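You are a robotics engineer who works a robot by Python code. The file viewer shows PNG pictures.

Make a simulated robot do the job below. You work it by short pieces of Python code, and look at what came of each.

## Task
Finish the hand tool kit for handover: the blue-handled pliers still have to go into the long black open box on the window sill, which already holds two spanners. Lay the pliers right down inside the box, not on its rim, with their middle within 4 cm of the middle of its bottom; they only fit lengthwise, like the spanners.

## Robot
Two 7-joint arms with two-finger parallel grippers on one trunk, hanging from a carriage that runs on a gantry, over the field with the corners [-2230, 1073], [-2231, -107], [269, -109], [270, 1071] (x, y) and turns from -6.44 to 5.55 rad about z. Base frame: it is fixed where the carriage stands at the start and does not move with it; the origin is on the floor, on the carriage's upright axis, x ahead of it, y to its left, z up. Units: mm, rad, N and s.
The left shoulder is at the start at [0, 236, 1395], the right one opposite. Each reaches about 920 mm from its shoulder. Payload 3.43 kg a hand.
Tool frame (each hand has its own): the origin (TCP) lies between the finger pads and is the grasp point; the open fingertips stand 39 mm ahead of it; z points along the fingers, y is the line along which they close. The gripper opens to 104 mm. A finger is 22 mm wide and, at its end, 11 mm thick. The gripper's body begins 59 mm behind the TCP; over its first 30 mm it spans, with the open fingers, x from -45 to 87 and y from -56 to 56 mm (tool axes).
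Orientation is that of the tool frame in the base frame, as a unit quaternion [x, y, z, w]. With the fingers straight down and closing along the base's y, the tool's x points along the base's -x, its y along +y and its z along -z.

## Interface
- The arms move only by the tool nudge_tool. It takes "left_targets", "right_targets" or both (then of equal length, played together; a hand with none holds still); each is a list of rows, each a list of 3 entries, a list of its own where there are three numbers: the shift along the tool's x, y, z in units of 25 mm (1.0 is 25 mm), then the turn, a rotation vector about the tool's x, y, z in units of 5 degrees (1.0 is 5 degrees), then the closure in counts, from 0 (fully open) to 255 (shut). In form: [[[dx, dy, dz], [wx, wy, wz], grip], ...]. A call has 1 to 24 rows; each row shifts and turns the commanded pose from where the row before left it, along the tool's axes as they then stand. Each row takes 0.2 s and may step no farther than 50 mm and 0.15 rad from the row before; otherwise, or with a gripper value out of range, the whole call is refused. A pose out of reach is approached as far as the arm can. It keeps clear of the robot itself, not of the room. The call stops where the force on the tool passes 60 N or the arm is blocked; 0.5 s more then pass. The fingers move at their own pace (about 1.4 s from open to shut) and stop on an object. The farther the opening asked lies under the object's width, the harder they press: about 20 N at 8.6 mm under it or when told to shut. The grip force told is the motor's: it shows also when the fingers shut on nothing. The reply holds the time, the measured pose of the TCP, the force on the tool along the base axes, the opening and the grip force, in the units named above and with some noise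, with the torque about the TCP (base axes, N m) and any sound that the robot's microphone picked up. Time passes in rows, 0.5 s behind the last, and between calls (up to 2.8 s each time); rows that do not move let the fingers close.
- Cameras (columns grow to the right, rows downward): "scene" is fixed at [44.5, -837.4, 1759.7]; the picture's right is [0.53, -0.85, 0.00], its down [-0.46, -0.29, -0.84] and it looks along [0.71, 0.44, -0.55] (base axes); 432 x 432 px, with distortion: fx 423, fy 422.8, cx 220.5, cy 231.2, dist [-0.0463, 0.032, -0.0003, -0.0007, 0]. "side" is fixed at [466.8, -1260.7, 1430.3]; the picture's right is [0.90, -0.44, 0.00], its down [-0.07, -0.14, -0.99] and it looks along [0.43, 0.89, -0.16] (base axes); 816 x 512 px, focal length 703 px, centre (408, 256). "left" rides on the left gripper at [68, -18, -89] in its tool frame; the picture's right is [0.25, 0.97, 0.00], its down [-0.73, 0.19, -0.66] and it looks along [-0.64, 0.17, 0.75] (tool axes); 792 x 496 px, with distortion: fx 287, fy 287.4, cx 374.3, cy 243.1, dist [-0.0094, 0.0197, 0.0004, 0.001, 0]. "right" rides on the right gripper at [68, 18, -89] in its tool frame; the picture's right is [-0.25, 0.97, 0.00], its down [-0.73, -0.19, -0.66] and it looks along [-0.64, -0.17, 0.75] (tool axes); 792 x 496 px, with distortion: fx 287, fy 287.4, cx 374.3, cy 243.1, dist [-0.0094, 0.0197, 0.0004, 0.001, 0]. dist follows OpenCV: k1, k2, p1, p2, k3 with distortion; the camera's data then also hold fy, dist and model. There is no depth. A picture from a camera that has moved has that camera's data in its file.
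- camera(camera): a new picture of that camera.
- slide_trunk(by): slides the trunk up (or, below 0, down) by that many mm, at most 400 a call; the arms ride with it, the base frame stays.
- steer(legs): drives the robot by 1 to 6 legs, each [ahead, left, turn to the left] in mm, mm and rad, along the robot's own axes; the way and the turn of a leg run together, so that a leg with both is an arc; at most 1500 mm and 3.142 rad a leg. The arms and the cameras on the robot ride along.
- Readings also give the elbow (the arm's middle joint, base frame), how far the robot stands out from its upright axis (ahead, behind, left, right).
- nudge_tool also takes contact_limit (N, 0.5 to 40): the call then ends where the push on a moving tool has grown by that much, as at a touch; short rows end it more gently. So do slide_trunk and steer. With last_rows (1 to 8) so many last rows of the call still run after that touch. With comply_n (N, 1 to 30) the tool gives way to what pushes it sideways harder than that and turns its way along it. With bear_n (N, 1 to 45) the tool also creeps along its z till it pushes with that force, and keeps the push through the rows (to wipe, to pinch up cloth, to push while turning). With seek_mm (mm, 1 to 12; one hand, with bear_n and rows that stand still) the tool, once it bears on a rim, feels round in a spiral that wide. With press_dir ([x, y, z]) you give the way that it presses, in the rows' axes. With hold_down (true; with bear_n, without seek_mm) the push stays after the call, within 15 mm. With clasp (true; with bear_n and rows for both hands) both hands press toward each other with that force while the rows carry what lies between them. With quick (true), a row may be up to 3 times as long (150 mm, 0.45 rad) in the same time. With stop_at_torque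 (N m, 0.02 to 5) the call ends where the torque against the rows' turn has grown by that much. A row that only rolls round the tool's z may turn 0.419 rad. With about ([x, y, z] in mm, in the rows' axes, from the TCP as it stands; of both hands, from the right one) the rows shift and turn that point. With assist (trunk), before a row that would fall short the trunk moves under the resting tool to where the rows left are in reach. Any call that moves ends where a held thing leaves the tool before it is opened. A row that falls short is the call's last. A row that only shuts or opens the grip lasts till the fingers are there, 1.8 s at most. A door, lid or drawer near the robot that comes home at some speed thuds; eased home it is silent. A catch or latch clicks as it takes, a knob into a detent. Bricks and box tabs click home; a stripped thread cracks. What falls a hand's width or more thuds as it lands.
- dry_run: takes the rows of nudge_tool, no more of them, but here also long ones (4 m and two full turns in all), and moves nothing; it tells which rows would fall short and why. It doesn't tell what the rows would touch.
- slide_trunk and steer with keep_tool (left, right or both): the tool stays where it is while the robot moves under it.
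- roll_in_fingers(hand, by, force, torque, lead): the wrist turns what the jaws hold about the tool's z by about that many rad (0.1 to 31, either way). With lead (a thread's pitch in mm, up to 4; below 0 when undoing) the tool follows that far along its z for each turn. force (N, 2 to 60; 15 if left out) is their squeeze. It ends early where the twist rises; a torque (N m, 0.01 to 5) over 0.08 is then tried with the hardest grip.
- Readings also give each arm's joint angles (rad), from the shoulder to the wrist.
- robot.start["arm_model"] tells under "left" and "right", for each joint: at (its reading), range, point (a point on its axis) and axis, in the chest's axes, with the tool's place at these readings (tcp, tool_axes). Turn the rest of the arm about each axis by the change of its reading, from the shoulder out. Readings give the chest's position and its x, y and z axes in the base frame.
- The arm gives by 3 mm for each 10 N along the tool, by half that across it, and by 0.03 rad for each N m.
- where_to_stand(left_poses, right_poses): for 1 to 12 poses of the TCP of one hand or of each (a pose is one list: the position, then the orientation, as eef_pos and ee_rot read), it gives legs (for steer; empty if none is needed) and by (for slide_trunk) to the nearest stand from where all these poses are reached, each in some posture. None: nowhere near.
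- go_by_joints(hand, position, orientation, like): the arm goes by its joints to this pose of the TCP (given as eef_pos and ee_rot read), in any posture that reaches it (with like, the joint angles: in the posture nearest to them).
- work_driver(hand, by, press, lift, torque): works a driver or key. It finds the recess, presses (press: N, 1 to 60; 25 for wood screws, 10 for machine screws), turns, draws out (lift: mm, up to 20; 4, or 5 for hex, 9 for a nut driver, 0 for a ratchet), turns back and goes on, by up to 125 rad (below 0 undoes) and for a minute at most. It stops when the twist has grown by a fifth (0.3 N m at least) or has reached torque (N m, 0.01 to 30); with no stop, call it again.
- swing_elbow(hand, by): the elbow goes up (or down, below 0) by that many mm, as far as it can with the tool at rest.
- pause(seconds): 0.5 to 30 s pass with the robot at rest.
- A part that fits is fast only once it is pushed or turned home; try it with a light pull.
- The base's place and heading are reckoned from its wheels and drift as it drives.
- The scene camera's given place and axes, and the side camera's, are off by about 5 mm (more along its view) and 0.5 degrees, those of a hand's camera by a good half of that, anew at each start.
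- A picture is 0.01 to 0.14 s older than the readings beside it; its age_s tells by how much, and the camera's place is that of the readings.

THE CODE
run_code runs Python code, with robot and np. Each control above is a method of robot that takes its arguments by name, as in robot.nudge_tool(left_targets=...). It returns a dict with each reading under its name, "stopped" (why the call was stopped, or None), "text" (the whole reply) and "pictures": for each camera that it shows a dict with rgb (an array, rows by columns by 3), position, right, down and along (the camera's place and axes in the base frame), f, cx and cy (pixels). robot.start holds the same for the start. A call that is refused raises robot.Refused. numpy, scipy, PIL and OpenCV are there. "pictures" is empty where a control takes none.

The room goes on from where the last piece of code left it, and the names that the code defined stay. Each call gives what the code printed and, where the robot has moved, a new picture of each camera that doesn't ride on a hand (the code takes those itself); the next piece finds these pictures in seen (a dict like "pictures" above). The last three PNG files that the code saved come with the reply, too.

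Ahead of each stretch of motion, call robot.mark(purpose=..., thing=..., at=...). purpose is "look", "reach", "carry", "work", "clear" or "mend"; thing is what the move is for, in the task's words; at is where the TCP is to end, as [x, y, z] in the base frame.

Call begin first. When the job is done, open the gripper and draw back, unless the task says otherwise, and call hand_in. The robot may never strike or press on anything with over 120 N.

Request:
begin()

```text
The code runs in /workdir/runs/start0.
clock: 0.0
left_eef_pos: [585.7, -33.5, 1312.3]
left_ee_rot: [0.001, 1.0, 0.001, 0.0]
left_ft_force: [-0.6, 0.5, -1.0]
left_ft_torque: [0.02, 0.0, 0.01]
left_width: 104.2
left_gripper_force: 0.0
left_joint angles: [-0.433, 1.068, 0.684, 0.309, 1.847, 2.861, 2.279]
left_elbow: [266.4, 111.7, 1381.4]
right_eef_pos: [405.4, -412.1, 1149.9]
right_ee_rot: [0.0, 1.0, 0.0, -0.001]
right_ft_force: [0.2, 0.8, 0.1]
right_ft_torque: [-0.04, -0.03, -0.01]
right_width: 104.1
right_gripper_force: 0.0
right_joint angles: [0.408, -0.457, 1.625, 0.894, 1.847, 2.861, 1.44]
right_elbow: [84.2, -270.1, 1220.1]
trunk travel left (down, up): [-408.0, 232.0]
robot x, y, heading: [-1.3, 1.8, 0.002]
stands out: [648.0, 150.0, 330.0, 477.0]
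chest position: [0.5, 0.4, 1394.5]
chest axes: [[1.0, 0.0, 0.0], [0.0, 1.0, 0.0], [0.0, 0.0, 1.0]]
at 0 s; pictures: scene, side
```

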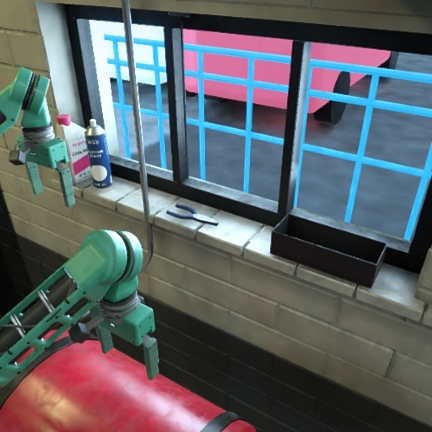

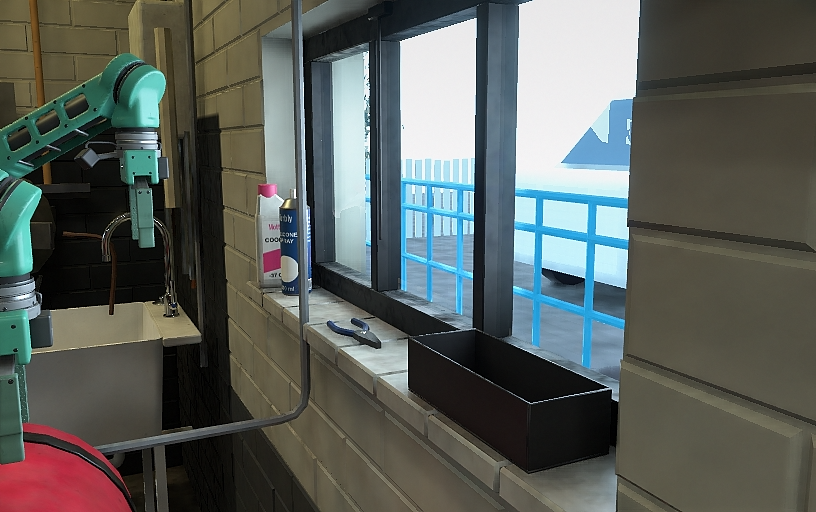

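```python
from PIL import Image
import cv2
print(robot.start.keys())
print(robot.start['arm_model'])
P={}
for c in ['scene','side','left','right']:
    r=robot.camera(camera=c)
    P[c]=r['pictures'][c]
    print(c,{k:v for k,v in P[c].items() if k!='rgb'})
    Image.fromarray(P[c]['rgb']).save(f'{c}0.png')
Image.fromarray(P['scene']['rgb']).resize((1296,1296),Image.LANCZOS).save('sceneB.png')
Image.fromarray(P['left']['rgb']).save('l.png')
Image.fromarray(P['right']['rgb']).save('r.png')
```

```text
dict_keys(['stopped', 'text', 'clock', 'left_eef_pos', 'left_ee_rot', 'left_ft_force', 'left_ft_torque', 'left_width', 'left_gripper_force', 'left_joint angles', 'left_elbow', 'right_eef_pos', 'right_ee_rot', 'right_ft_force', 'right_ft_torque', 'right_width', 'right_gripper_force', 'right_joint angles', 'right_elbow', 'trunk travel left (down, up)', 'robot x, y, heading', 'stands out', 'chest position', 'chest axes', 'pictures', 'arm_model'])
{'left': {'at': [-0.43232, 1.06744, 0.68417, 0.30857, 1.84691, 2.8599, 2.2794], 'range': [[-1.8675, 1.8675], [-1.15192, 2.16421], [-0.45379, 1.65806], [0.03491, 2.56563], [-2.86234, 2.86234], [-2.86234, 2.86234], [-3.00197, 3.00197]], 'point': [[0.0, 235.9, 102.8], [0.0, 235.9, 0.0], [128.6, 176.6, -78.0], [266.9, 112.7, -12.0], [379.5, 60.8, 11.6], [584.7, -33.9, 132.0], [584.7, -33.9, 62.0]], 'axis': [[0.0, 0.0, 1.0], [-0.419, -0.908, 0.0], [-0.419, -0.908, 0.0], [-0.419, -0.908, 0.0], [-0.8013, 0.3698, -0.4702], [-0.6576, 0.5635, 0.5001], [-0.0001, 0.0, 1.0]], 'slides': [False, False, False, False, False, False, False], 'tcp': [584.7, -33.9, -82.5], 'tool_axes': [[-1.0, 0.0, -0.0001], [0.0, 1.0, 0.0], [0.0001, 0.0, -1.0]]}, 'right': {'at': [0.40806, -0.45797, 1.62455, 0.89378, 1.84708, 2.8599, 1.4392], 'range': [[-1.8675, 1.8675],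 [-1.15192, 2.16421], [-0.45379, 1.65806], [0.03491, 2.56563], [-2.86234, 2.86234], [-2.86234, 2.86234], [-3.00197, 3.00197]], 'point': [[0.0, -235.9, 102.8], [0.0, -235.9, 0.0], [-65.6, -207.5, -145.0], [84.4, -272.4, -174.1], [198.2, -321.6, -150.5], [405.6, -411.3, -30.1], [405.7, -411.3, -100.1]], 'axis': [[0.0, 0.0, -1.0], [-0.3969, -0.9179, 0.0], [-0.3969, -0.9179, 0.0], [-0.3969, -0.9179, 0.0], [0.81, -0.3502, 0.4704], [0.8586, -0.1138, -0.4999], [0.0003, 0.0, -1.0]], 'slides': [False, False, False, False, False, False, False], 'tcp': [405.7, -411.3, -244.6], 'tool_axes': [[-1.0, 0.0002, -0.0003], [0.0002, 1.0, 0.0], [0.0003, 0.0, -1.0]]}}
scene {'position': array([  44.5, -837.4, 1759.7]), 'right': array([ 0.527 , -0.8498,  0.    ]), 'down': array([-0.4637, -0.2876, -0.838 ]), 'along': array([ 0.7122,  0.4417, -0.5456]), 'f': 423.0, 'cx': 220.5, 'cy': 231.2, 'fy': 422.8, 'dist': array([-0.0463,  0.032 , -0.0003, -0.0007,  0.    ]), 'model': 'radial', 'age_s': 0.038}
side {'position': array([  466.8, -1260.7,  1430.3]), 'right': array([ 0.8981, -0.4397,  0.    ]), 'down': array([-0.0687, -0.1402, -0.9877]), 'along': array([ 0.4343,  0.8871, -0.1562]), 'f': 703.4, 'cx': 408.0, 'cy': 256.0, 'age_s': 0.03}
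left {'position': array([ 515.2,  -51.4, 1400.1]), 'right': array([-2.529e-01,  9.675e-01,  5.000e-04]), 'down': array([0.7294, 0.1903, 0.6571]), 'along': array([ 0.6356,  0.1666, -0.7538]), 'f': 287.0, 'cx': 374.3, 'cy': 243.1, 'fy': 287.4, 'dist': array([-0.0094,  0.0197,  0.0004,  0.001 ,  0.    ]), 'model': 'radial', 'age_s': 0.022}
right {'position': array([ 338.9, -393.4, 1238.5]), 'right': array([0.2513, 0.968 , 0.0012]), 'down': array([ 0.7283, -0.1899,  0.6585]), 'along': array([ 0.6375, -0.1646, -0.7527]), 'f': 287.0, 'cx': 374.3, 'cy': 243.1, 'fy': 287.4, 'dist': array([-0.0094,  0.0197,  0.0004,  0.001 ,  0.    ]), 'model': 'radial', 'age_s': 0.02}
at 0 s; pictures: sceneB.png, l.png, r.png
```

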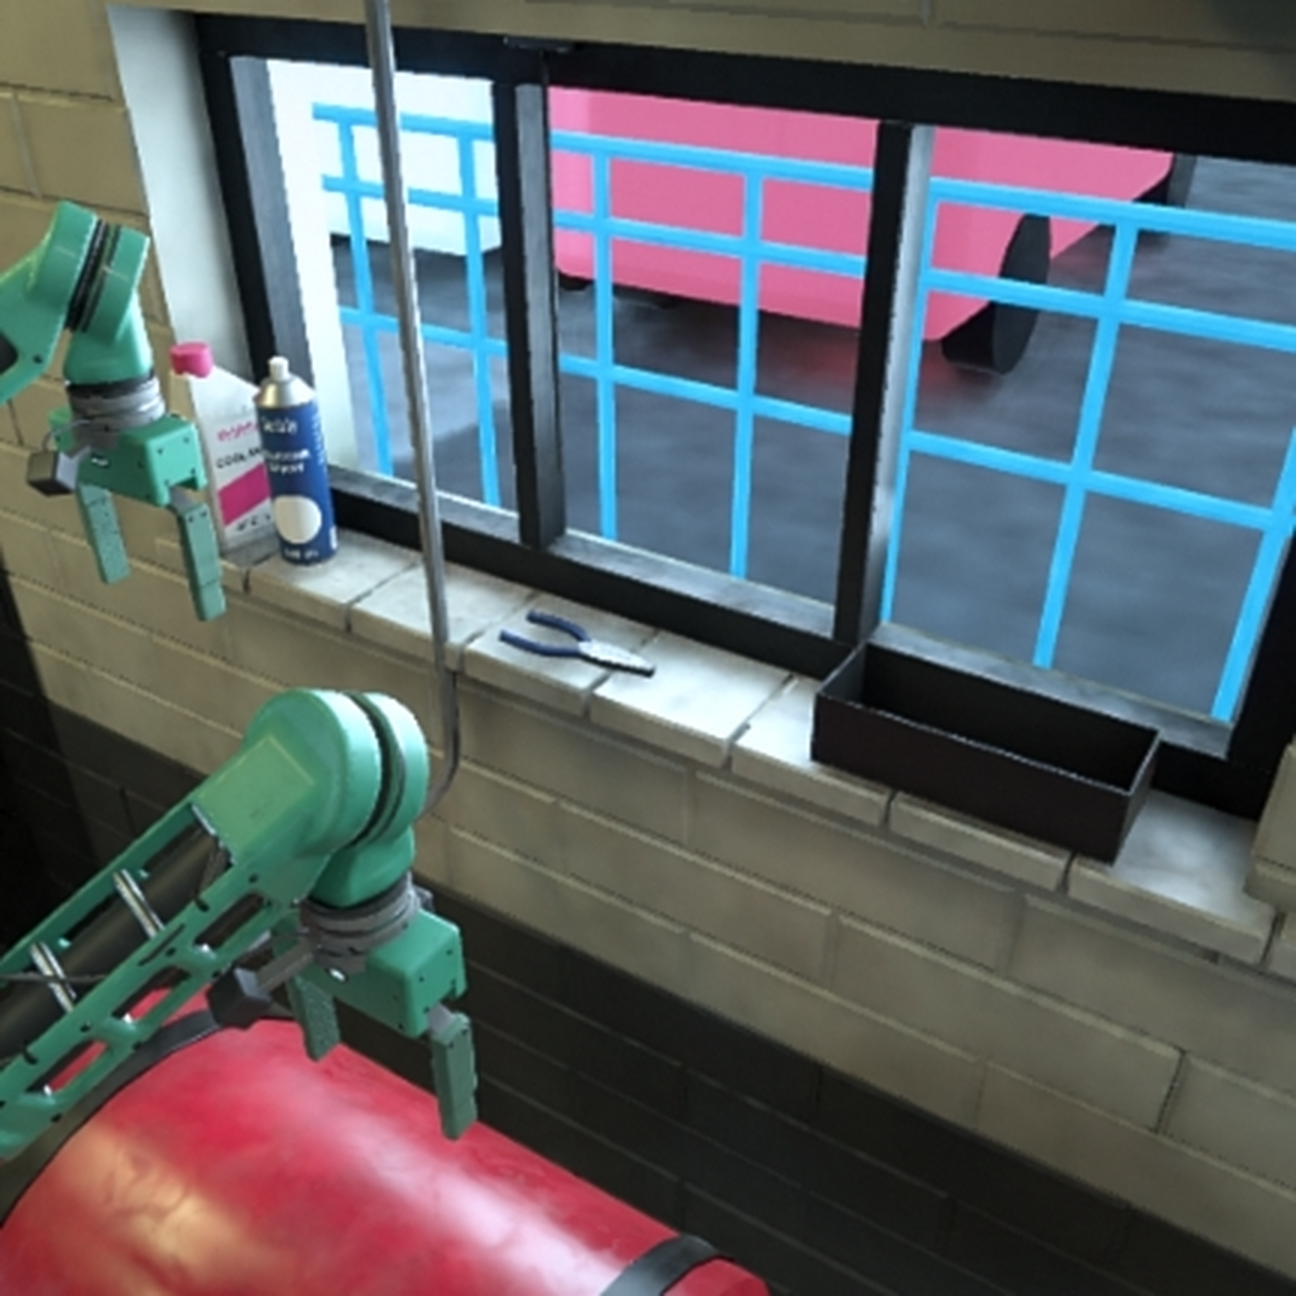

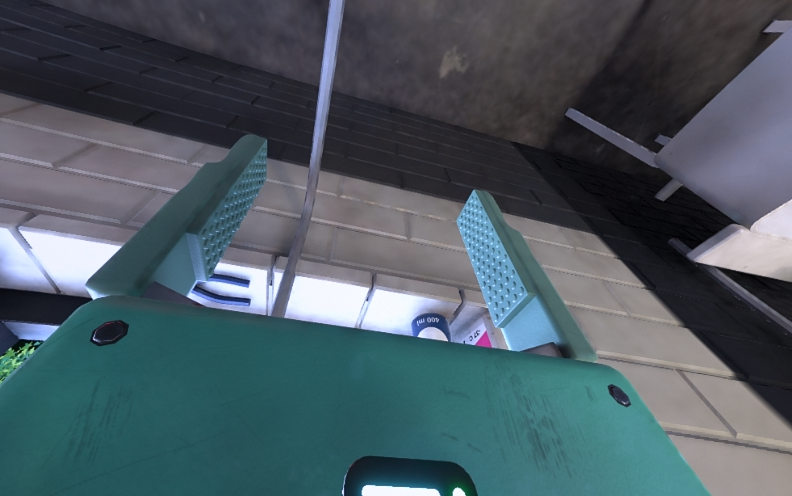

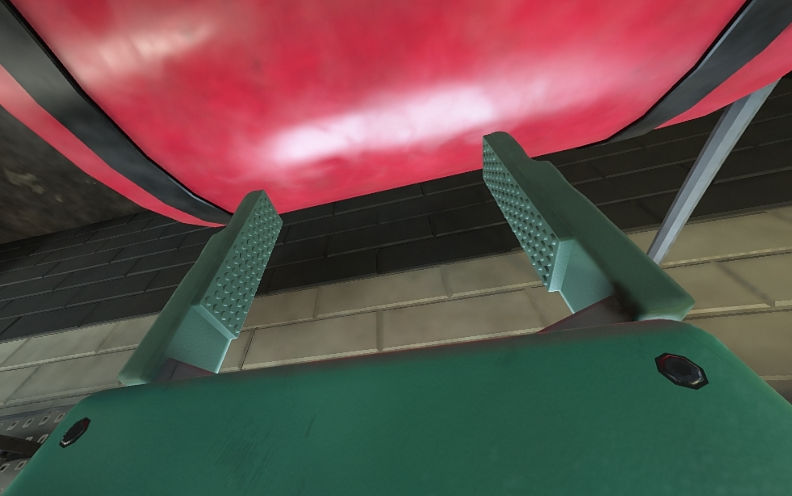

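```python
from PIL import ImageDraw
def zoom(pic,box,s,name,gamma=1.0,grid=10):
    a=pic['rgb'].astype(float)/255
    a=(a**gamma*255).astype(np.uint8)
    im=Image.fromarray(a).crop(box).resize(((box[2]-box[0])*s,(box[3]-box[1])*s),Image.BICUBIC)
    d=ImageDraw.Draw(im)
    for x in range((box[0]//grid+1)*grid,box[2],grid):
        X=(x-box[0]+.5)*s; d.line([X,0,X,8],fill=(255,255,0)); d.text((X+2,8),str(x),fill=(255,255,0))
    for y in range((box[1]//grid+1)*grid,box[3],grid):
        Y=(y-box[1]+.5)*s; d.line([0,Y,8,Y],fill=(255,255,0)); d.text((10,Y-4),str(y),fill=(255,255,0))
    im.save(name)
zoom(P['scene'],(140,180,240,250),12,'a.png')
zoom(P['side'],(300,295,420,375),10,'b.png')
zoom(P['scene'],(255,195,405,305),8,'c.png',0.6)
```

```text
at 0 s; pictures: a.png, b.png, c.png
```

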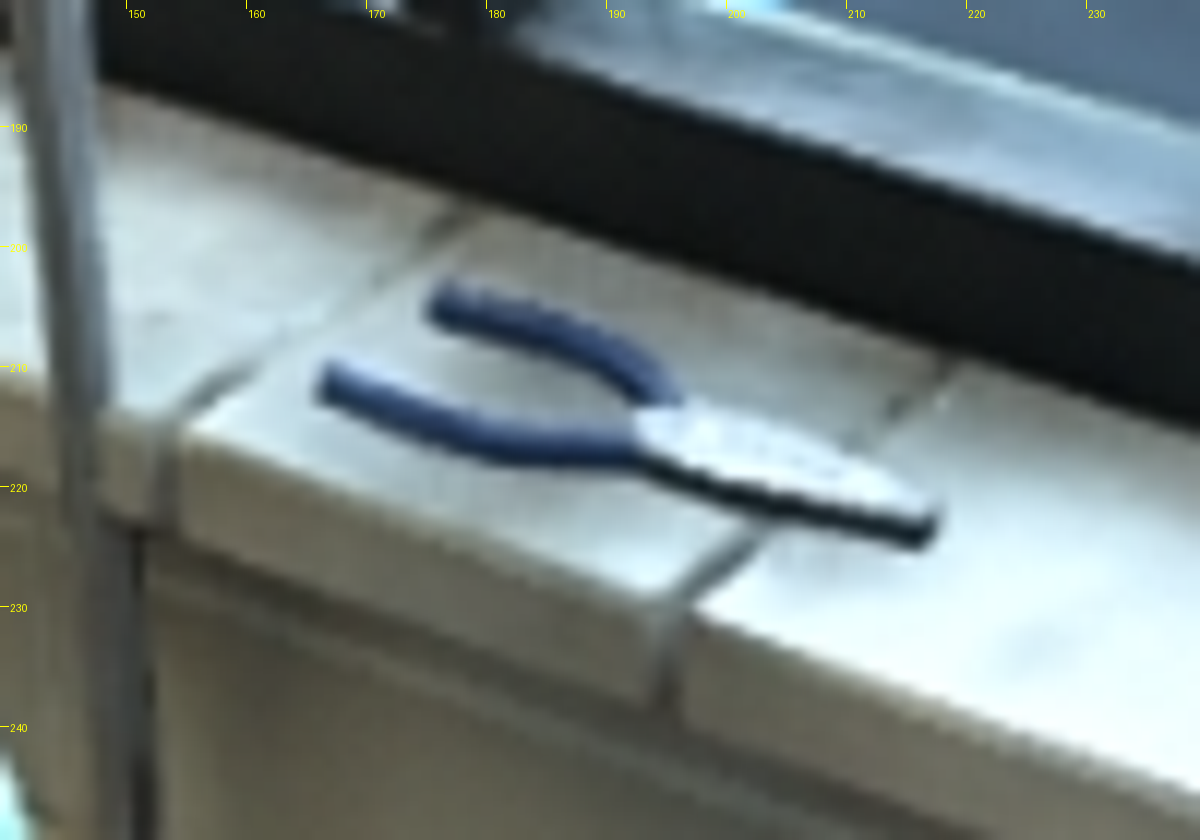

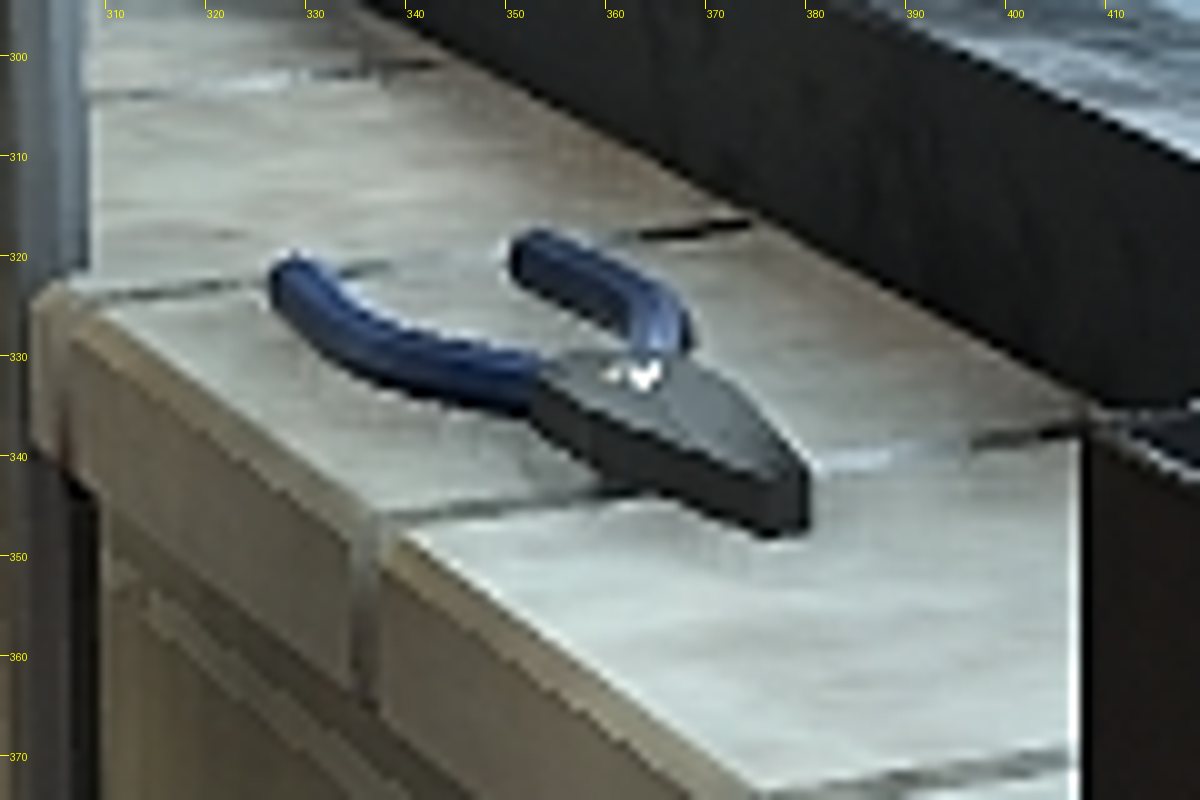

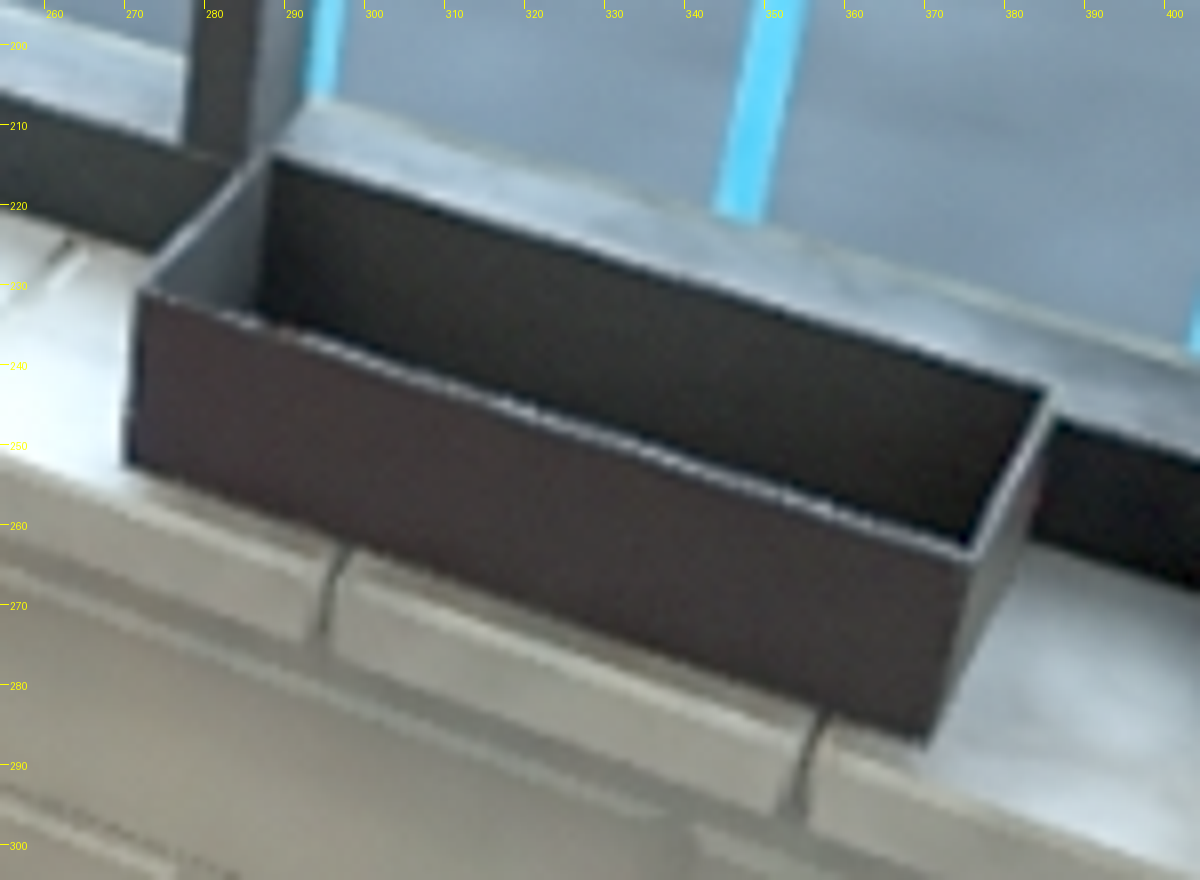

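```python
zoom(P['side'],(395,310,635,490),5,'a.png',0.55)
zoom(P['side'],(200,0,660,350),3,'b.png',0.6,grid=20)
zoom(P['left'],(150,230,330,340),7,'c.png',1.0)
```

```text
at 0 s; pictures: a.png, b.png, c.png
```

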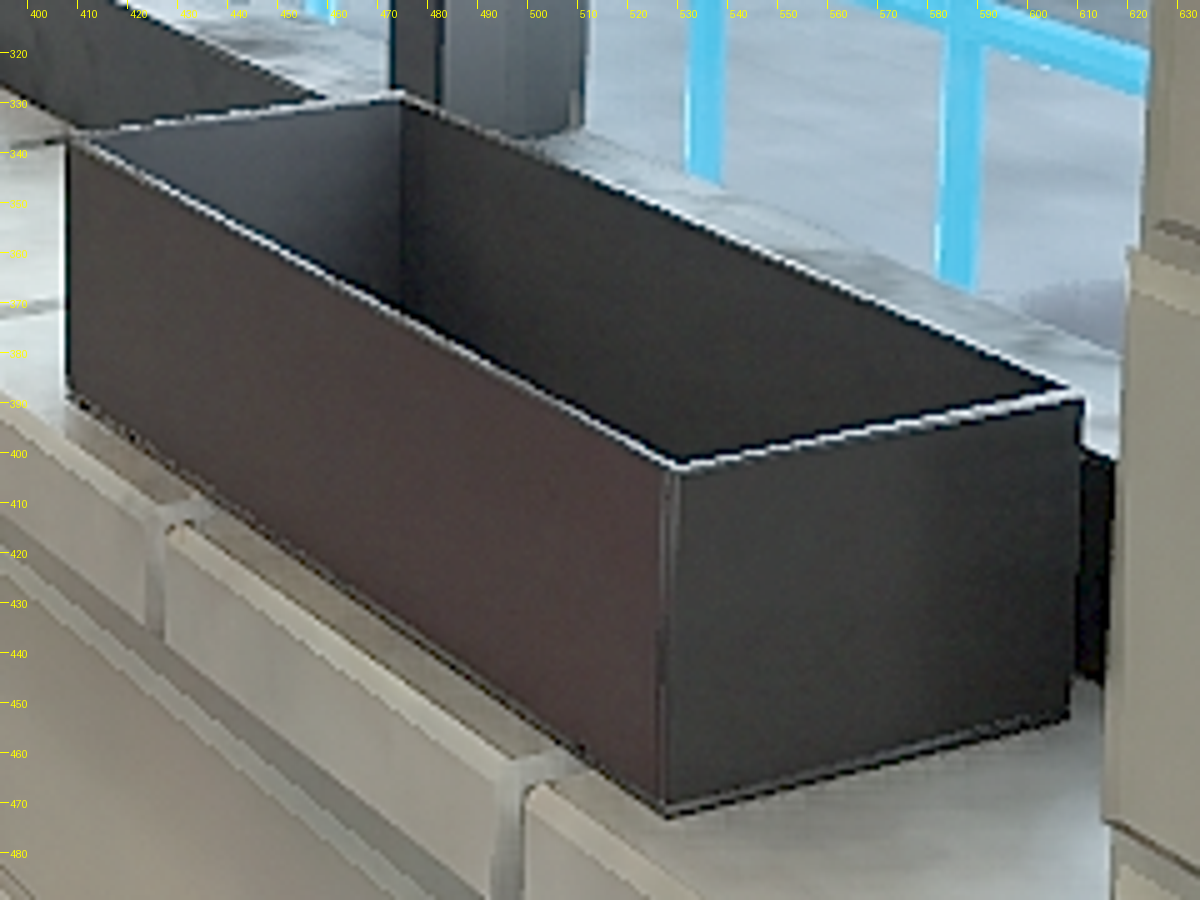

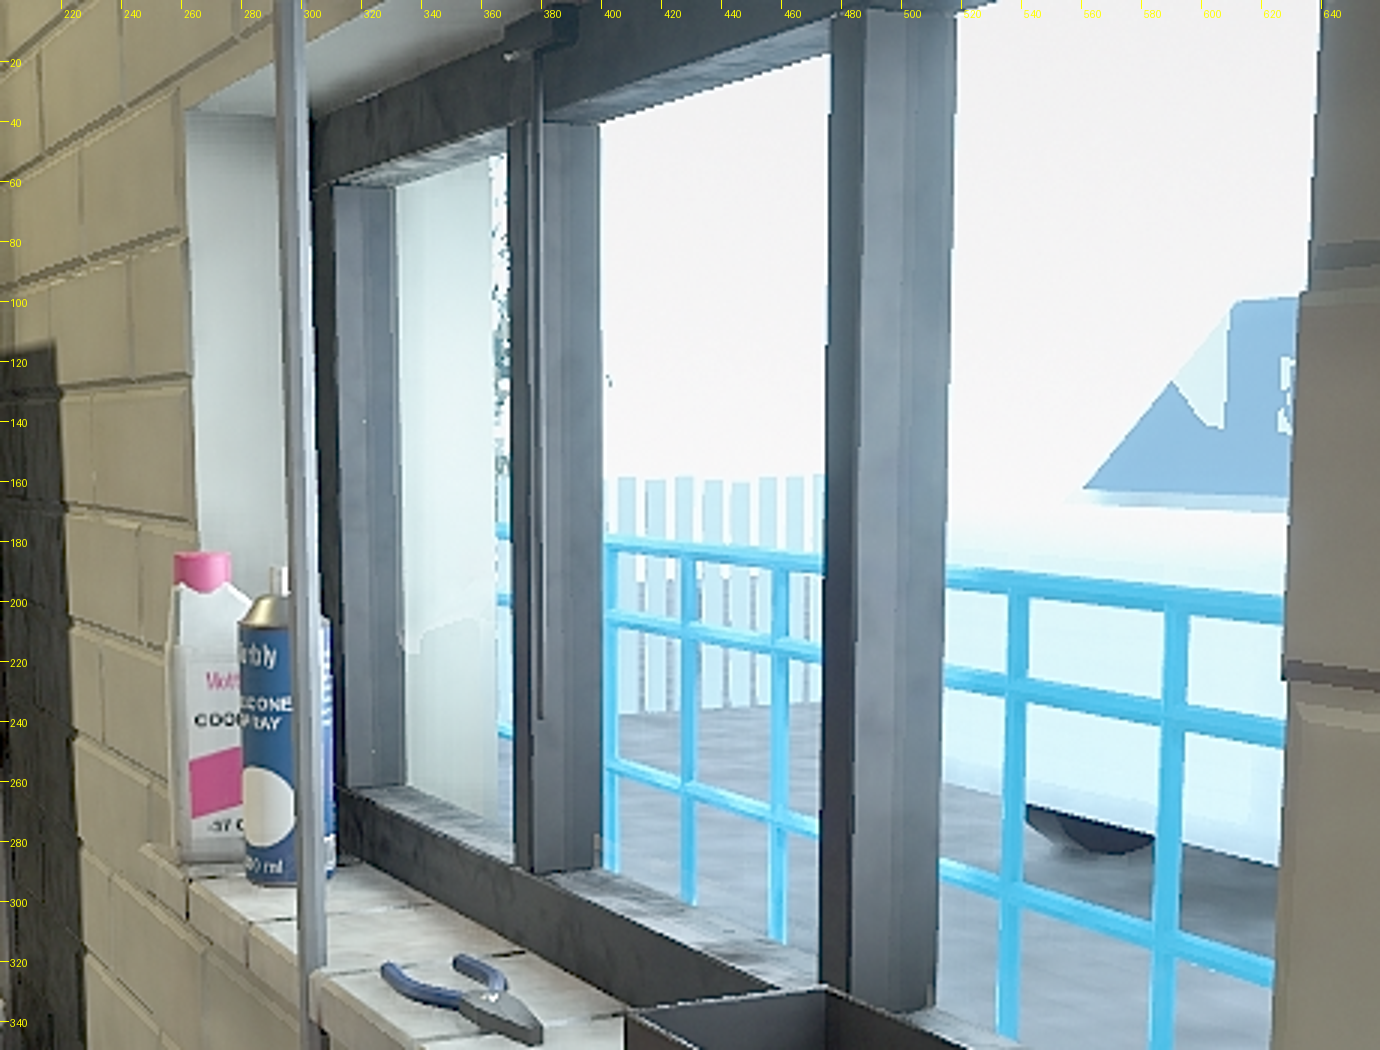

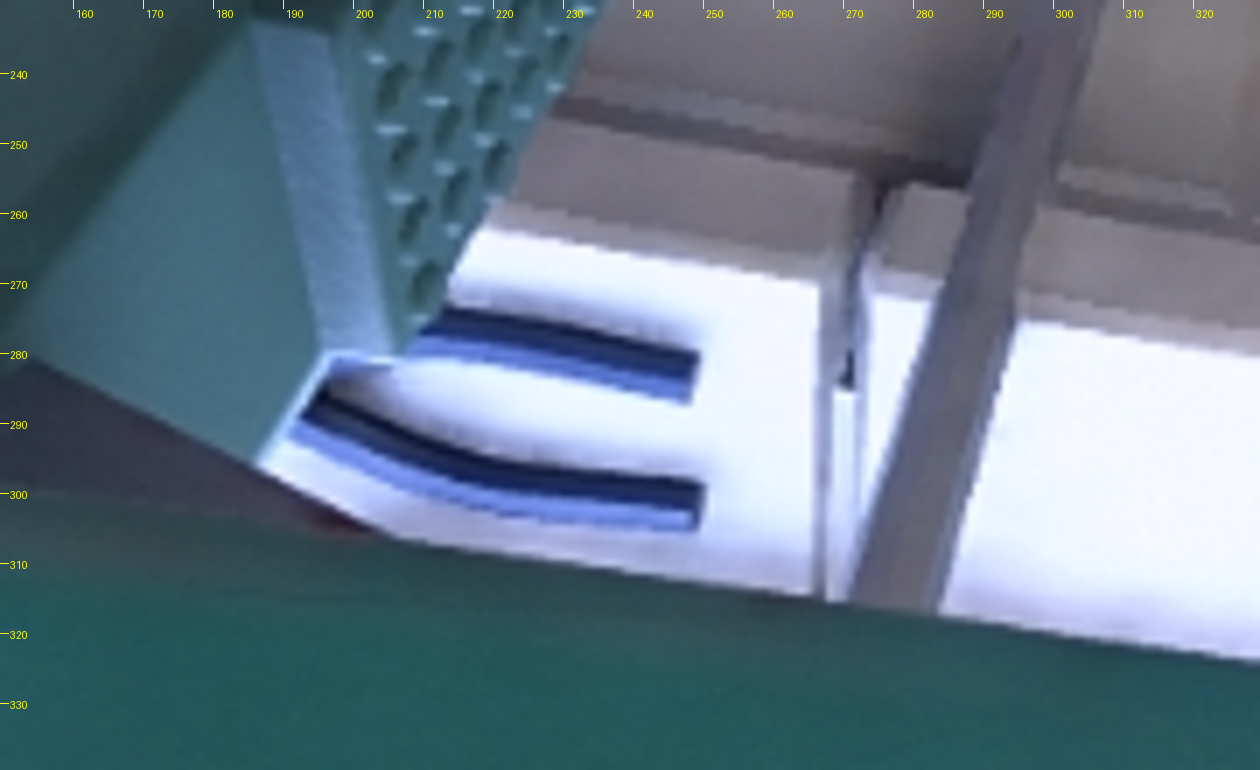

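```python
np.set_printoptions(precision=1,suppress=True)
def K(p): return np.array([[p['f'],0,p['cx']],[0,p.get('fy',p['f']),p['cy']],[0,0,1.]])
def ray(p,uv):
    d=np.array(p.get('dist',np.zeros(5)),float)
    n=cv2.undistortPoints(np.array([[uv]],float),K(p),d)[0,0]
    v=p['right']*n[0]+p['down']*n[1]+p['along']
    return np.array(p['position'],float),v/np.linalg.norm(v)
def proj(p,X):
    X=np.atleast_2d(np.array(X,float))-p['position']
    c=np.stack([X@p['right'],X@p['down'],X@p['along']],1)
    uv,_=cv2.projectPoints(c,np.zeros(3),np.zeros(3),K(p),np.array(p.get('dist',np.zeros(5)),float))
    return uv[:,0]
def tri(*obs):
    A=np.zeros((3,3));b=np.zeros(3);R=[]
    for p,uv in obs:
        o,v=ray(p,uv);M=np.eye(3)-np.outer(v,v);A+=M;b+=M@o;R.append((o,M))
    X=np.linalg.solve(A,b)
    return X,np.array([np.linalg.norm(M@(X-o)) for o,M in R])
def onplane(p,uv,val,ax=2):
    o,v=ray(p,uv);return o+v*(val-o[ax])/v[ax]
S,D,L=P['scene'],P['side'],P['left']
pts={
'box near-left top':((S,(271.8,230.5)),(D,(408,336.5))),
'box far-left top':((S,(287.5,213)),(D,(474.5,328))),
'box far-right top':((S,(386,242.8)),(D,(611,388))),
'box near-right top':((S,(375.8,263.8)),(D,(529,403))),
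'box near-left bot':((S,(270,252.5)),(D,(408,389.5))),
'box near-right bot':((S,(370.5,287.8)),(D,(528,473))),
'tip top':((S,(217,222)),(D,(378,341.5))),
'tip bot':((S,(216.7,225)),(D,(378,348))),
'near handle end':((S,(167,210.3)),(D,(328,320.5)),(L,(248.7,285.5))),
'far handle end':((S,(176.3,203.5)),(D,(352.5,318)),(L,(249.5,303.7))),
'joint near':((S,(192.6,216)),(D,(353,331.5))),
'sill groove1':((S,(195.5,229.7)),(D,(336.5,346.5))),
'sill groove0':((S,(153.5,214.7)),(D,(307,324)),(L,(270,270.5))),
'groove1 back':((S,(219.5,209.3)),(D,(408,337))),
'groove0 back':((S,(179,196.3)),(D,(375,316.5))),
'reveal top-left':((S,(36,2)),(D,(262,36))),
'can top':((S,(92.5,119)),(D,(292.5,188.5))),
'mullion2 bottom':((S,(285,214)),(D,(483,337))),
'mullion1 bottom':((S,(180,183)),(D,(377,290))),
'mullion1 top':((S,(171.5,28)),(D,(375,40))),
'mullion2 top':((S,(303,41.5)),(D,(488,2))),
}
T={}
for k,o in pts.items():
    T[k],e=tri(*o);print(k,T[k],e)
# pipe: intersect in xy
for nm,p,uvs in [('S',S,[(125,0),(135,100),(145.5,200),(149,240)]),('D',D,[(296,0),(301,200),(303,300),(305,390)]),('L',L,[(277,315),(288,275)])]:
    for uv in uvs:
        o,v=ray(p,uv);print(nm,uv,[ (o+v*(x-o[0])/v[0]) for x in (850,900)])
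```

```text
box near-left top [ 847.9 -486.  1193.3] [3. 3.]
box far-left top [ 947.9 -482.9 1192. ] [3. 3.]
box far-right top [ 952.4 -738.2 1188.4] [1.7 1.7]
box near-right top [ 851.1 -739.6 1190.9] [2.7 2.7]
box near-left bot [ 849.1 -485.1 1124. ] [4.3 4.3]
box near-right bot [ 851.2 -741.4 1121.6] [3.2 3.2]
tip top [ 887.6 -301.5 1135.4] [4. 4.]
tip bot [ 888.1 -300.1 1124.7] [4.1 4.1]
near handle end [ 862.7 -144.6 1135.3] [5.8 3.9 1.9]
far handle end [ 907.7 -144.6 1135.1] [6.9 4.1 2.8]
joint near [ 877.2 -225.6 1135. ] [5.1 5.1]
sill groove1 [ 833.9 -265.2 1125.7] [5.1 5.1]
sill groove0 [ 833.4 -117.8 1126.6] [5.9 4.  1.8]
groove1 back [ 958.5 -264.4 1127. ] [6.8 6.8]
groove0 back [ 965.7 -111.2 1125.1] [5.4 5.4]
reveal top-left [ 869.8  262.  1661. ] [3.5 3.5]
can top [ 894.7  145.3 1347.2] [6.8 6.8]
mullion2 bottom [ 971.3 -467.  1172.4] [2.7 2.7]
mullion1 bottom [ 966.1 -118.5 1174.6] [4. 4.]
mullion1 top [ 964.2 -120.6 1610.1] [3.6 3.6]
mullion2 top [ 965.1 -473.8 1609.4] [1.4 1.4]
S (125, 0) [array([ 850. ,  -82.9, 1681.9]), array([ 900. ,  -36.1, 1677.1])]
S (135, 100) [array([ 850. ,  -81.1, 1454.4]), array([ 900. ,  -34.1, 1435.4])]
S (145.5, 200) [array([ 850. ,  -80.1, 1163. ]), array([ 900. ,  -33.1, 1125.9])]
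S (149, 240) [array([ 850. ,  -76.4, 1020.3]), array([900. , -29.2, 974.4])]
D (296, 0) [array([ 850. ,  -39.3, 1676.6]), array([ 900. ,  120. , 1708.7])]
D (301, 200) [array([ 850. ,  -40.7, 1332.3]), array([ 900. ,  118.5, 1319.5])]
D (303, 300) [array([ 850. ,  -38.4, 1148. ]), array([ 900. ,  121.1, 1111.2])]
D (305, 390) [array([850. , -37.5, 974.8]), array([900. , 122.1, 915.4])]
L (277, 315) [array([ 850. ,  -93.8, 1181.9]), array([ 900. , -100.1, 1149.3])]
L (288, 275) [array([ 850. ,  -95.2, 1112.5]), array([ 900. , -101.7, 1069.6])]
at 0 s; pictures: none, as the robot has not moved
```

```python
from scipy.spatial.transform import Rotation as Rot
Rg=np.array([[0,-1,0],[-1,0,0],[0,0,-1.]]).T
print(np.linalg.det(Rg))
qg=Rot.from_matrix(Rg).as_quat()
poses=[[886,-232,1166],[886,-232,1280],[900,-615,1280],[900,-615,1172]]
r=robot.where_to_stand(right_poses=[p+list(qg) for p in poses]);print(r['text'])
print('rod',tri((S,(184.7,148)),(D,(380,239))),tri((S,(181,19)),(D,(379,18))))
print('right reveal',onplane(S,(416,296),1124),onplane(D,(616,474),1124),onplane(S,(420,273),1124))
print('glass bottom',tri((S,(293,206.5)),(D,(511,335))))
zoom(S,(150,0,230,200),6,'a.png',0.6)
zoom(D,(0,40,240,512),3,'b.png',0.7,grid=20)
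```

```text
1.0
legs: [[269.3, -105.6, 0.0], [0.0, 0.0, 0.524]]
by: 100.0
rod (array([ 971.7, -133.5, 1278.5]), array([14.8, 14.8])) (array([ 952.3, -161.9, 1636.5]), array([0.9, 0.9]))
right reveal [ 878.9 -837.2 1124. ] [ 916.4 -787.9 1124. ] [ 970.8 -829.3 1124. ]
glass bottom (array([1016.7, -469.7, 1172.3]), array([4.8, 4.8]))
at 0 s; pictures: scene, side, a.png, b.png
```

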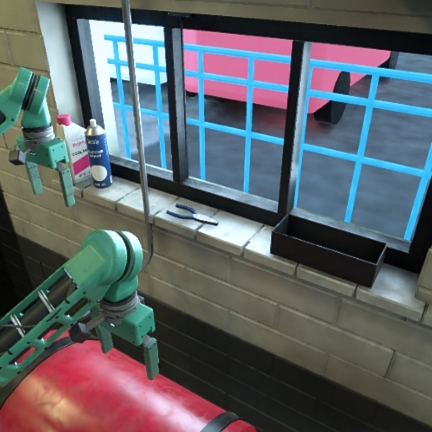

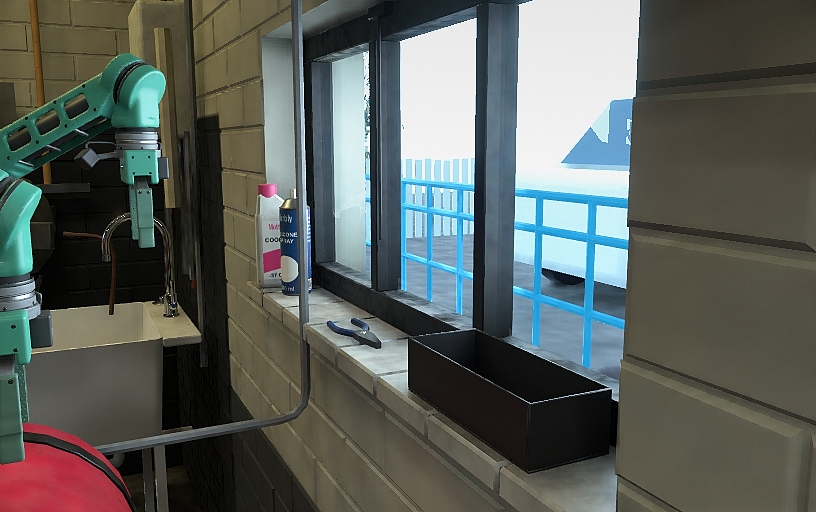

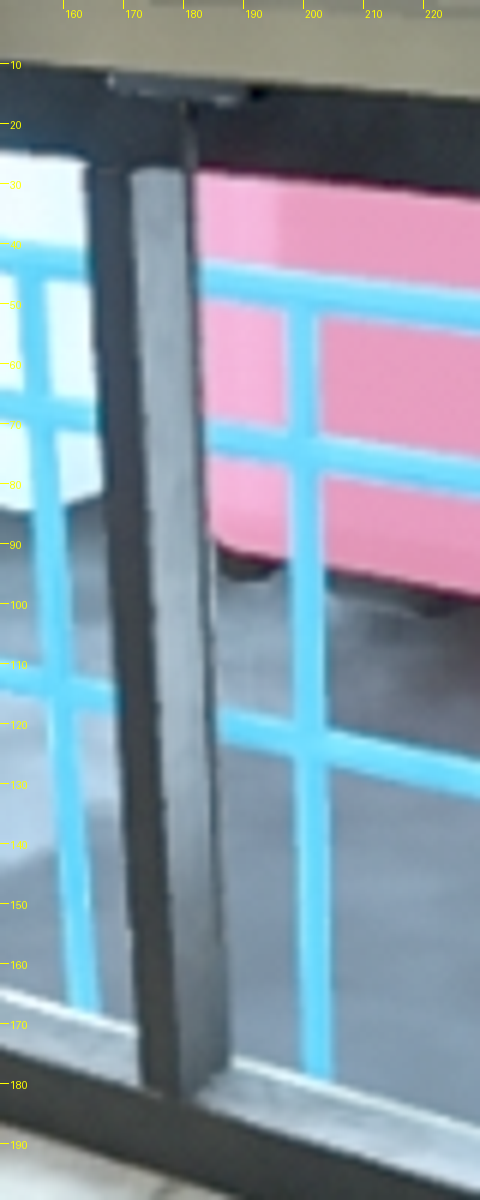

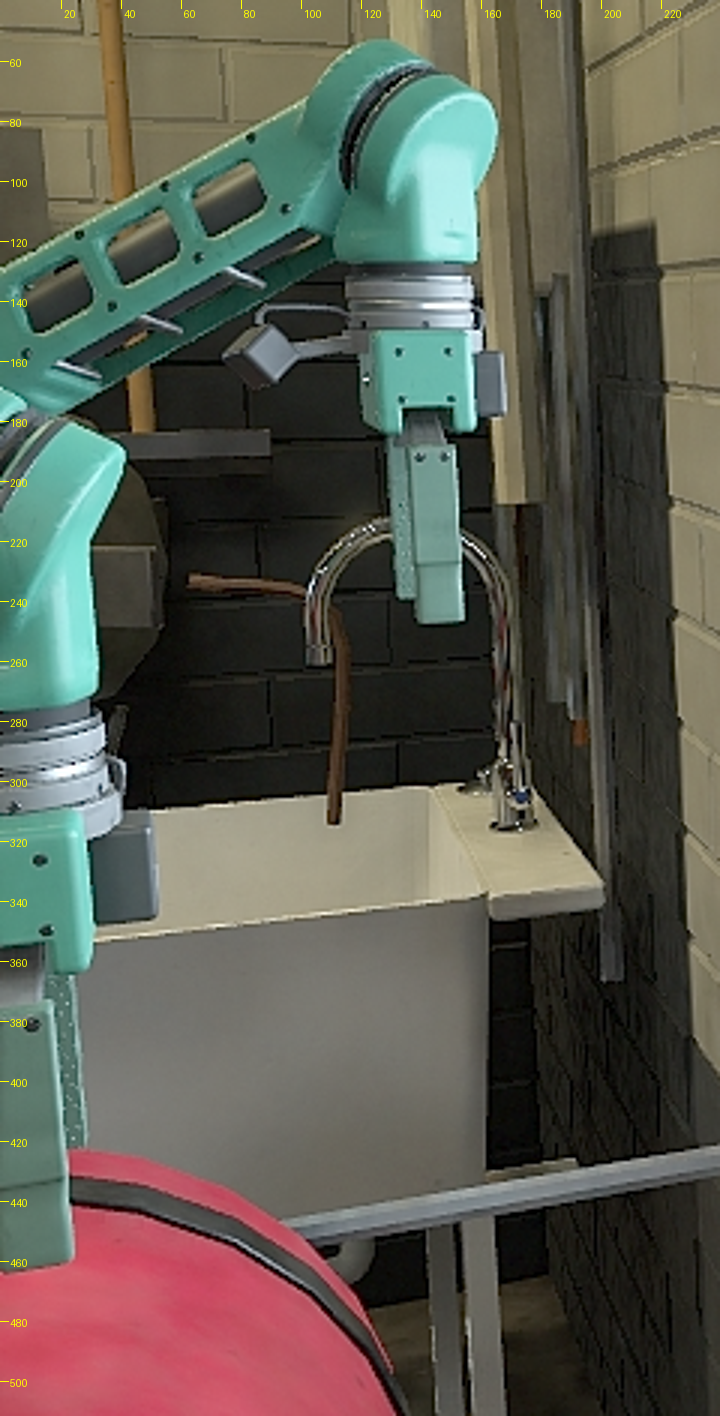

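```python
from scipy.optimize import least_squares
AM=robot.start['arm_model']
def fk(side,q):
    m=AM[side];R=np.eye(3);t=np.zeros(3);pts=[]
    for i in range(7):
        a=np.array(m['axis'][i]);a=a/np.linalg.norm(a);p=np.array(m['point'][i])
        pts.append(R@p+t)
        Ri=Rot.from_rotvec(a*(q[i]-m['at'][i])).as_matrix()
        t=R@(p-Ri@p)+t;R=R@Ri
    return R@np.array(m['tcp'])+t,R@np.array(m['tool_axes']).T,np.array(pts)
def Rz(a):return Rot.from_rotvec([0,0,a]).as_matrix()
def ik(side,p,R,base,q0):
    B=Rz(base[2]);o=np.array([base[0],base[1],base[3]])
    pl=B.T@(np.array(p)-o);Rl=B.T@R
    rg=np.array(AM[side]['range'])
    def f(q):
        t,Rr,_=fk(side,q)
        return np.r_[t-pl,300*Rot.from_matrix(Rr@Rl.T).as_rotvec(),0.5*(q-q0)]
    s=least_squares(f,np.clip(q0,rg[:,0]+1e-3,rg[:,1]-1e-3),bounds=(rg[:,0],rg[:,1]))
    return s.x,np.linalg.norm(s.fun[:6]),(B@fk(side,s.x)[2].T).T+o
q0=np.array(robot.start['right_joint angles'])
np.set_printoptions(precision=2,suppress=True)
for base in [(260,-100,0.52,1394.5),(260,-100,0.52,1494.5),(250,-95,0.65,1394.5),(230,-90,0.65,1394.5),(260,-100,0.3,1394.5)]:
    print(base,'left hand',Rz(base[2])@np.array([585.7,-33.5,1312])+[base[0],base[1],0],'right',Rz(base[2])@np.array([405,-412,1150])+[base[0],base[1],0])
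    q=q0
    for p in [[720,-330,1280]]+[poses[1]]+poses:
        q,e,pp=ik('right',p,Rg,base,q);print('  ',p,q,round(e,1),pp[3])
```

```text
(260, -100, 0.52, 1394.5) left hand [ 784.93  161.95 1312.  ] right [ 816.18 -256.31 1150.  ]
   [720, -330, 1280] [ 0.59 -1.06  1.66  1.71  1.84  2.86  0.2 ] 95.3 [ 358.24 -303.33 1202.97]
   [886, -232, 1280] [0.38 0.33 1.66 0.08 1.84 2.86 0.42] 22.6 [ 560.37 -278.54 1341.43]
   [886, -232, 1166] [ 0.38 -0.05  1.56  0.49  2.04  2.65  0.61] 0.0 [ 530.74 -282.78 1260.27]
   [886, -232, 1280] [0.38 0.33 1.66 0.08 1.84 2.86 0.42] 22.6 [ 560.37 -278.53 1341.44]
   [900, -615, 1280] [ 1.06  0.78  1.18  0.03  2.04  2.64 -0.07] 0.0 [ 591.22 -431.74 1374.77]
   [900, -615, 1172] [1.06 0.52 1.12 0.26 2.21 2.43 0.1 ] 0.0 [ 582.68 -426.68 1302.22]
(260, -100, 0.52, 1494.5) left hand [ 784.93  161.95 1312.  ] right [ 816.18 -256.31 1150.  ]
   [720, -330, 1280] [ 0.59 -1.02  1.66  1.51  1.84  2.86  0.2 ] 31.1 [ 365.25 -303.84 1302.4 ]
   [886, -232, 1280] [ 0.38 -0.01  1.46  0.61  1.84  2.86  0.42] 0.0 [ 539.55 -281.51 1350.39]
   [886, -232, 1166] [ 0.38 -0.08  1.14  0.86  2.17  2.48  0.74] 0.0 [ 522.92 -283.9  1287.13]
   [886, -232, 1280] [ 0.38 -0.02  1.54  0.51  1.95  2.75  0.52] 0.0 [ 535.29 -282.13 1361.34]
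   [900, -615, 1280] [1.06 0.53 1.1  0.29 2.17 2.48 0.07] 0.0 [ 584.53 -427.78 1401.28]
   [900, -615, 1172] [1.06 0.42 0.94 0.42 2.36 2.21 0.25] 0.0 [ 576.18 -422.83 1348.25]
(250, -95, 0.65, 1394.5) left hand [ 736.54  232.79 1312.  ] right [ 821.75 -177.89 1150.  ]
   [720, -330, 1280] [ 0.79 -1.15  1.66  1.79  1.84  2.86  0.13] 94.1 [ 356.66 -277.6  1205.51]
   [886, -232, 1280] [0.55 0.25 1.66 0.18 1.84 2.86 0.38] 39.6 [ 571.89 -264.34 1326.52]
   [886, -232, 1166] [ 0.55 -0.16  1.6   0.57  1.98  2.72  0.51] 0.0 [ 532.08 -268.45 1251.45]
   [886, -232, 1280] [0.55 0.25 1.66 0.18 1.84 2.86 0.38] 39.6 [ 571.89 -264.34 1326.53]
   [900, -615, 1280] [ 1.23  0.77  1.19  0.04  2.03  2.65 -0.12] 0.0 [ 599.97 -418.51 1373.51]
   [900, -615, 1172] [1.23 0.51 1.13 0.27 2.2  2.44 0.05] 0.0 [ 591.59 -413.03 1300.78]
(230, -90, 0.65, 1394.5) left hand [ 716.54  237.79 1312.  ] right [ 801.75 -172.89 1150.  ]
   [720, -330, 1280] [ 0.8  -1.    1.66  1.65  1.84  2.86  0.12] 95.7 [ 364.78 -276.6  1202.19]
   [886, -232, 1280] [0.56 0.33 1.66 0.08 1.84 2.86 0.36] 21.3 [ 557.25 -261.33 1342.14]
   [886, -232, 1166] [ 0.56 -0.05  1.56  0.48  2.04  2.64  0.56] 0.0 [ 528.35 -263.92 1260.86]
   [886, -232, 1280] [0.56 0.33 1.66 0.08 1.84 2.86 0.36] 21.3 [ 557.25 -261.33 1342.15]
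   [900, -615, 1280] [ 1.22  0.89  1.04  0.04  2.09  2.59 -0.05] 0.0 [ 595.14 -420.03 1383.56]
   [900, -615, 1172] [1.22 0.63 1.   0.24 2.24 2.39 0.1 ] 0.0 [ 587.52 -415.16 1311.14]
(260, -100, 0.3, 1394.5) left hand [ 829.44   41.08 1312.  ] right [ 768.67 -373.91 1150.  ]
   [720, -330, 1280] [ 0.31 -0.7   1.66  1.34  1.84  2.86  0.26] 93.0 [ 378.73 -325.95 1208.37]
   [886, -232, 1280] [0.13 0.51 1.45 0.1  1.84 2.86 0.44] 0.0 [ 540.86 -289.92 1350.39]
   [886, -232, 1166] [0.13 0.25 1.28 0.45 2.08 2.6  0.67] 0.0 [ 529.76 -291.79 1267.56]
   [886, -232, 1280] [0.13 0.52 1.48 0.04 1.9  2.8  0.5 ] 0.0 [ 538.58 -290.31 1356.14]
   [900, -615, 1280] [0.77 0.98 0.92 0.04 2.14 2.53 0.1 ] 0.0 [ 574.88 -449.89 1393.04]
   [900, -615, 1172] [0.77 0.73 0.9  0.22 2.27 2.34 0.23] 0.0 [ 567.67 -446.23 1320.73]
at 0 s; pictures: none, as the robot has not moved
```

```python
base=(215,-102,0.5,1509.5);q=q0
for p in [[768,-271,1265],[830,-250,1255],[886,-232,1240],[886,-232,1166],[886,-232,1265],[890,-450,1265],[900,-615,1265],[900,-630,1172]]:
    q,e,pp=ik('right',p,Rg,base,q);print('  ',p,q,round(e,1),pp[3])
th=0.498
d=(th/2)/np.sin(th/2)*(Rz(-th/2-0.002)@np.array([216.3,-103.8,0]))
robot.mark(purpose='reach',thing='blue-handled pliers',at=[886,-232,1166])
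r=robot.slide_trunk(by=115);print(r['text'])
if not r['stopped']:
    r=robot.steer(legs=[[float(d[0]),float(d[1]),th]]);print(r['text'])
R1=robot.camera(camera='right')['pictures']['right'];Image.fromarray(R1['rgb']).save('r.png')
```

```text
[768, -271, 1265] [ 0.41 -0.47  1.66  0.87  1.89  2.82  0.4 ] 0.0 [ 417.73 -301.27 1339.34]
   [830, -250, 1255] [ 0.38 -0.1   1.38  0.74  1.97  2.73  0.51] 0.0 [ 477.16 -291.49 1339.  ]
   [886, -232, 1240] [0.36 0.22 1.09 0.65 2.1  2.57 0.67] 0.0 [ 526.92 -281.58 1345.68]
   [886, -232, 1166] [0.36 0.18 0.93 0.74 2.27 2.35 0.83] 0.0 [ 517.18 -282.93 1312.58]
   [886, -232, 1265] [0.36 0.23 1.2  0.55 2.08 2.6  0.64] 0.0 [ 528.34 -281.38 1366.  ]
   [890, -450, 1265] [0.75 0.31 1.17 0.45 2.14 2.52 0.33] 0.0 [ 535.91 -361.17 1379.59]
   [900, -615, 1265] [0.99 0.76 0.76 0.31 2.3  2.31 0.23] 0.0 [ 570.32 -438.63 1420.69]
   [900, -630, 1172] [1.01 0.76 0.56 0.35 2.45 2.05 0.37] 0.0 [ 569.94 -444.78 1387.8 ]
clock: 2.0
left_eef_pos: [584.8, -34.5, 1426.1]
left_ee_rot: [0.001, 1.0, 0.001, 0.0]
left_ft_force: [-0.1, 0.1, 0.5]
left_ft_torque: [0.02, 0.0, 0.02]
left_width: 104.2
left_gripper_force: 0.0
left_joint angles: [-0.433, 1.077, 0.698, 0.281, 1.861, 2.845, 2.293]
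left_elbow: [267.7, 111.6, 1498.2]
right_eef_pos: [405.9, -411.5, 1264.6]
right_ee_rot: [0.0, 1.0, 0.0, -0.001]
right_ft_force: [-0.4, 0.0, 0.1]
right_ft_torque: [-0.01, 0.0, 0.02]
right_width: 104.1
right_gripper_force: 0.1
right_joint angles: [0.408, -0.468, 1.662, 0.862, 1.859, 2.847, 1.45]
right_elbow: [83.5, -271.6, 1337.6]
trunk travel left (down, up): [-523.0, 117.0]
robot x, y, heading: [-1.3, 1.8, 0.002]
stands out: [648.0, 152.0, 330.0, 477.0]
chest position: [-0.2, 0.0, 1504.1]
chest axes: [[1.0, 0.0, 0.0], [0.0, 1.0, 0.0], [0.0, 0.0, 1.0]]
clock: 4.0
left_eef_pos: [744.9, 150.3, 1427.2]
left_ee_rot: [-0.251, 0.968, 0.001, 0.0]
left_ft_force: [-0.6, -0.5, -0.2]
left_ft_torque: [-0.01, -0.01, 0.01]
left_width: 104.2
left_gripper_force: 0.0
left_joint angles: [-0.433, 1.084, 0.691, 0.283, 1.862, 2.845, 2.295]
left_elbow: [392.6, 124.7, 1499.9]
right_eef_pos: [771.5, -265.9, 1265.3]
right_ee_rot: [-0.25, 0.968, 0.0, 0.0]
right_ft_force: [0.3, 0.1, 0.9]
right_ft_torque: [0.0, 0.02, 0.01]
right_width: 104.1
right_gripper_force: 0.0
right_joint angles: [0.408, -0.468, 1.663, 0.86, 1.859, 2.848, 1.45]
right_elbow: [422.6, -299.0, 1335.8]
trunk travel left (down, up): [-518.0, 122.0]
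robot x, y, heading: [217.5, -100.9, 0.501]
stands out: [648.0, 152.0, 330.0, 477.0]
chest position: [216.9, -102.8, 1505.3]
chest axes: [[0.8747, 0.4847, 0.0001], [-0.4847, 0.8747, -0.0001], [-0.0001, 0.0, 1.0]]
at 4 s; pictures: scene, side, r.png
```

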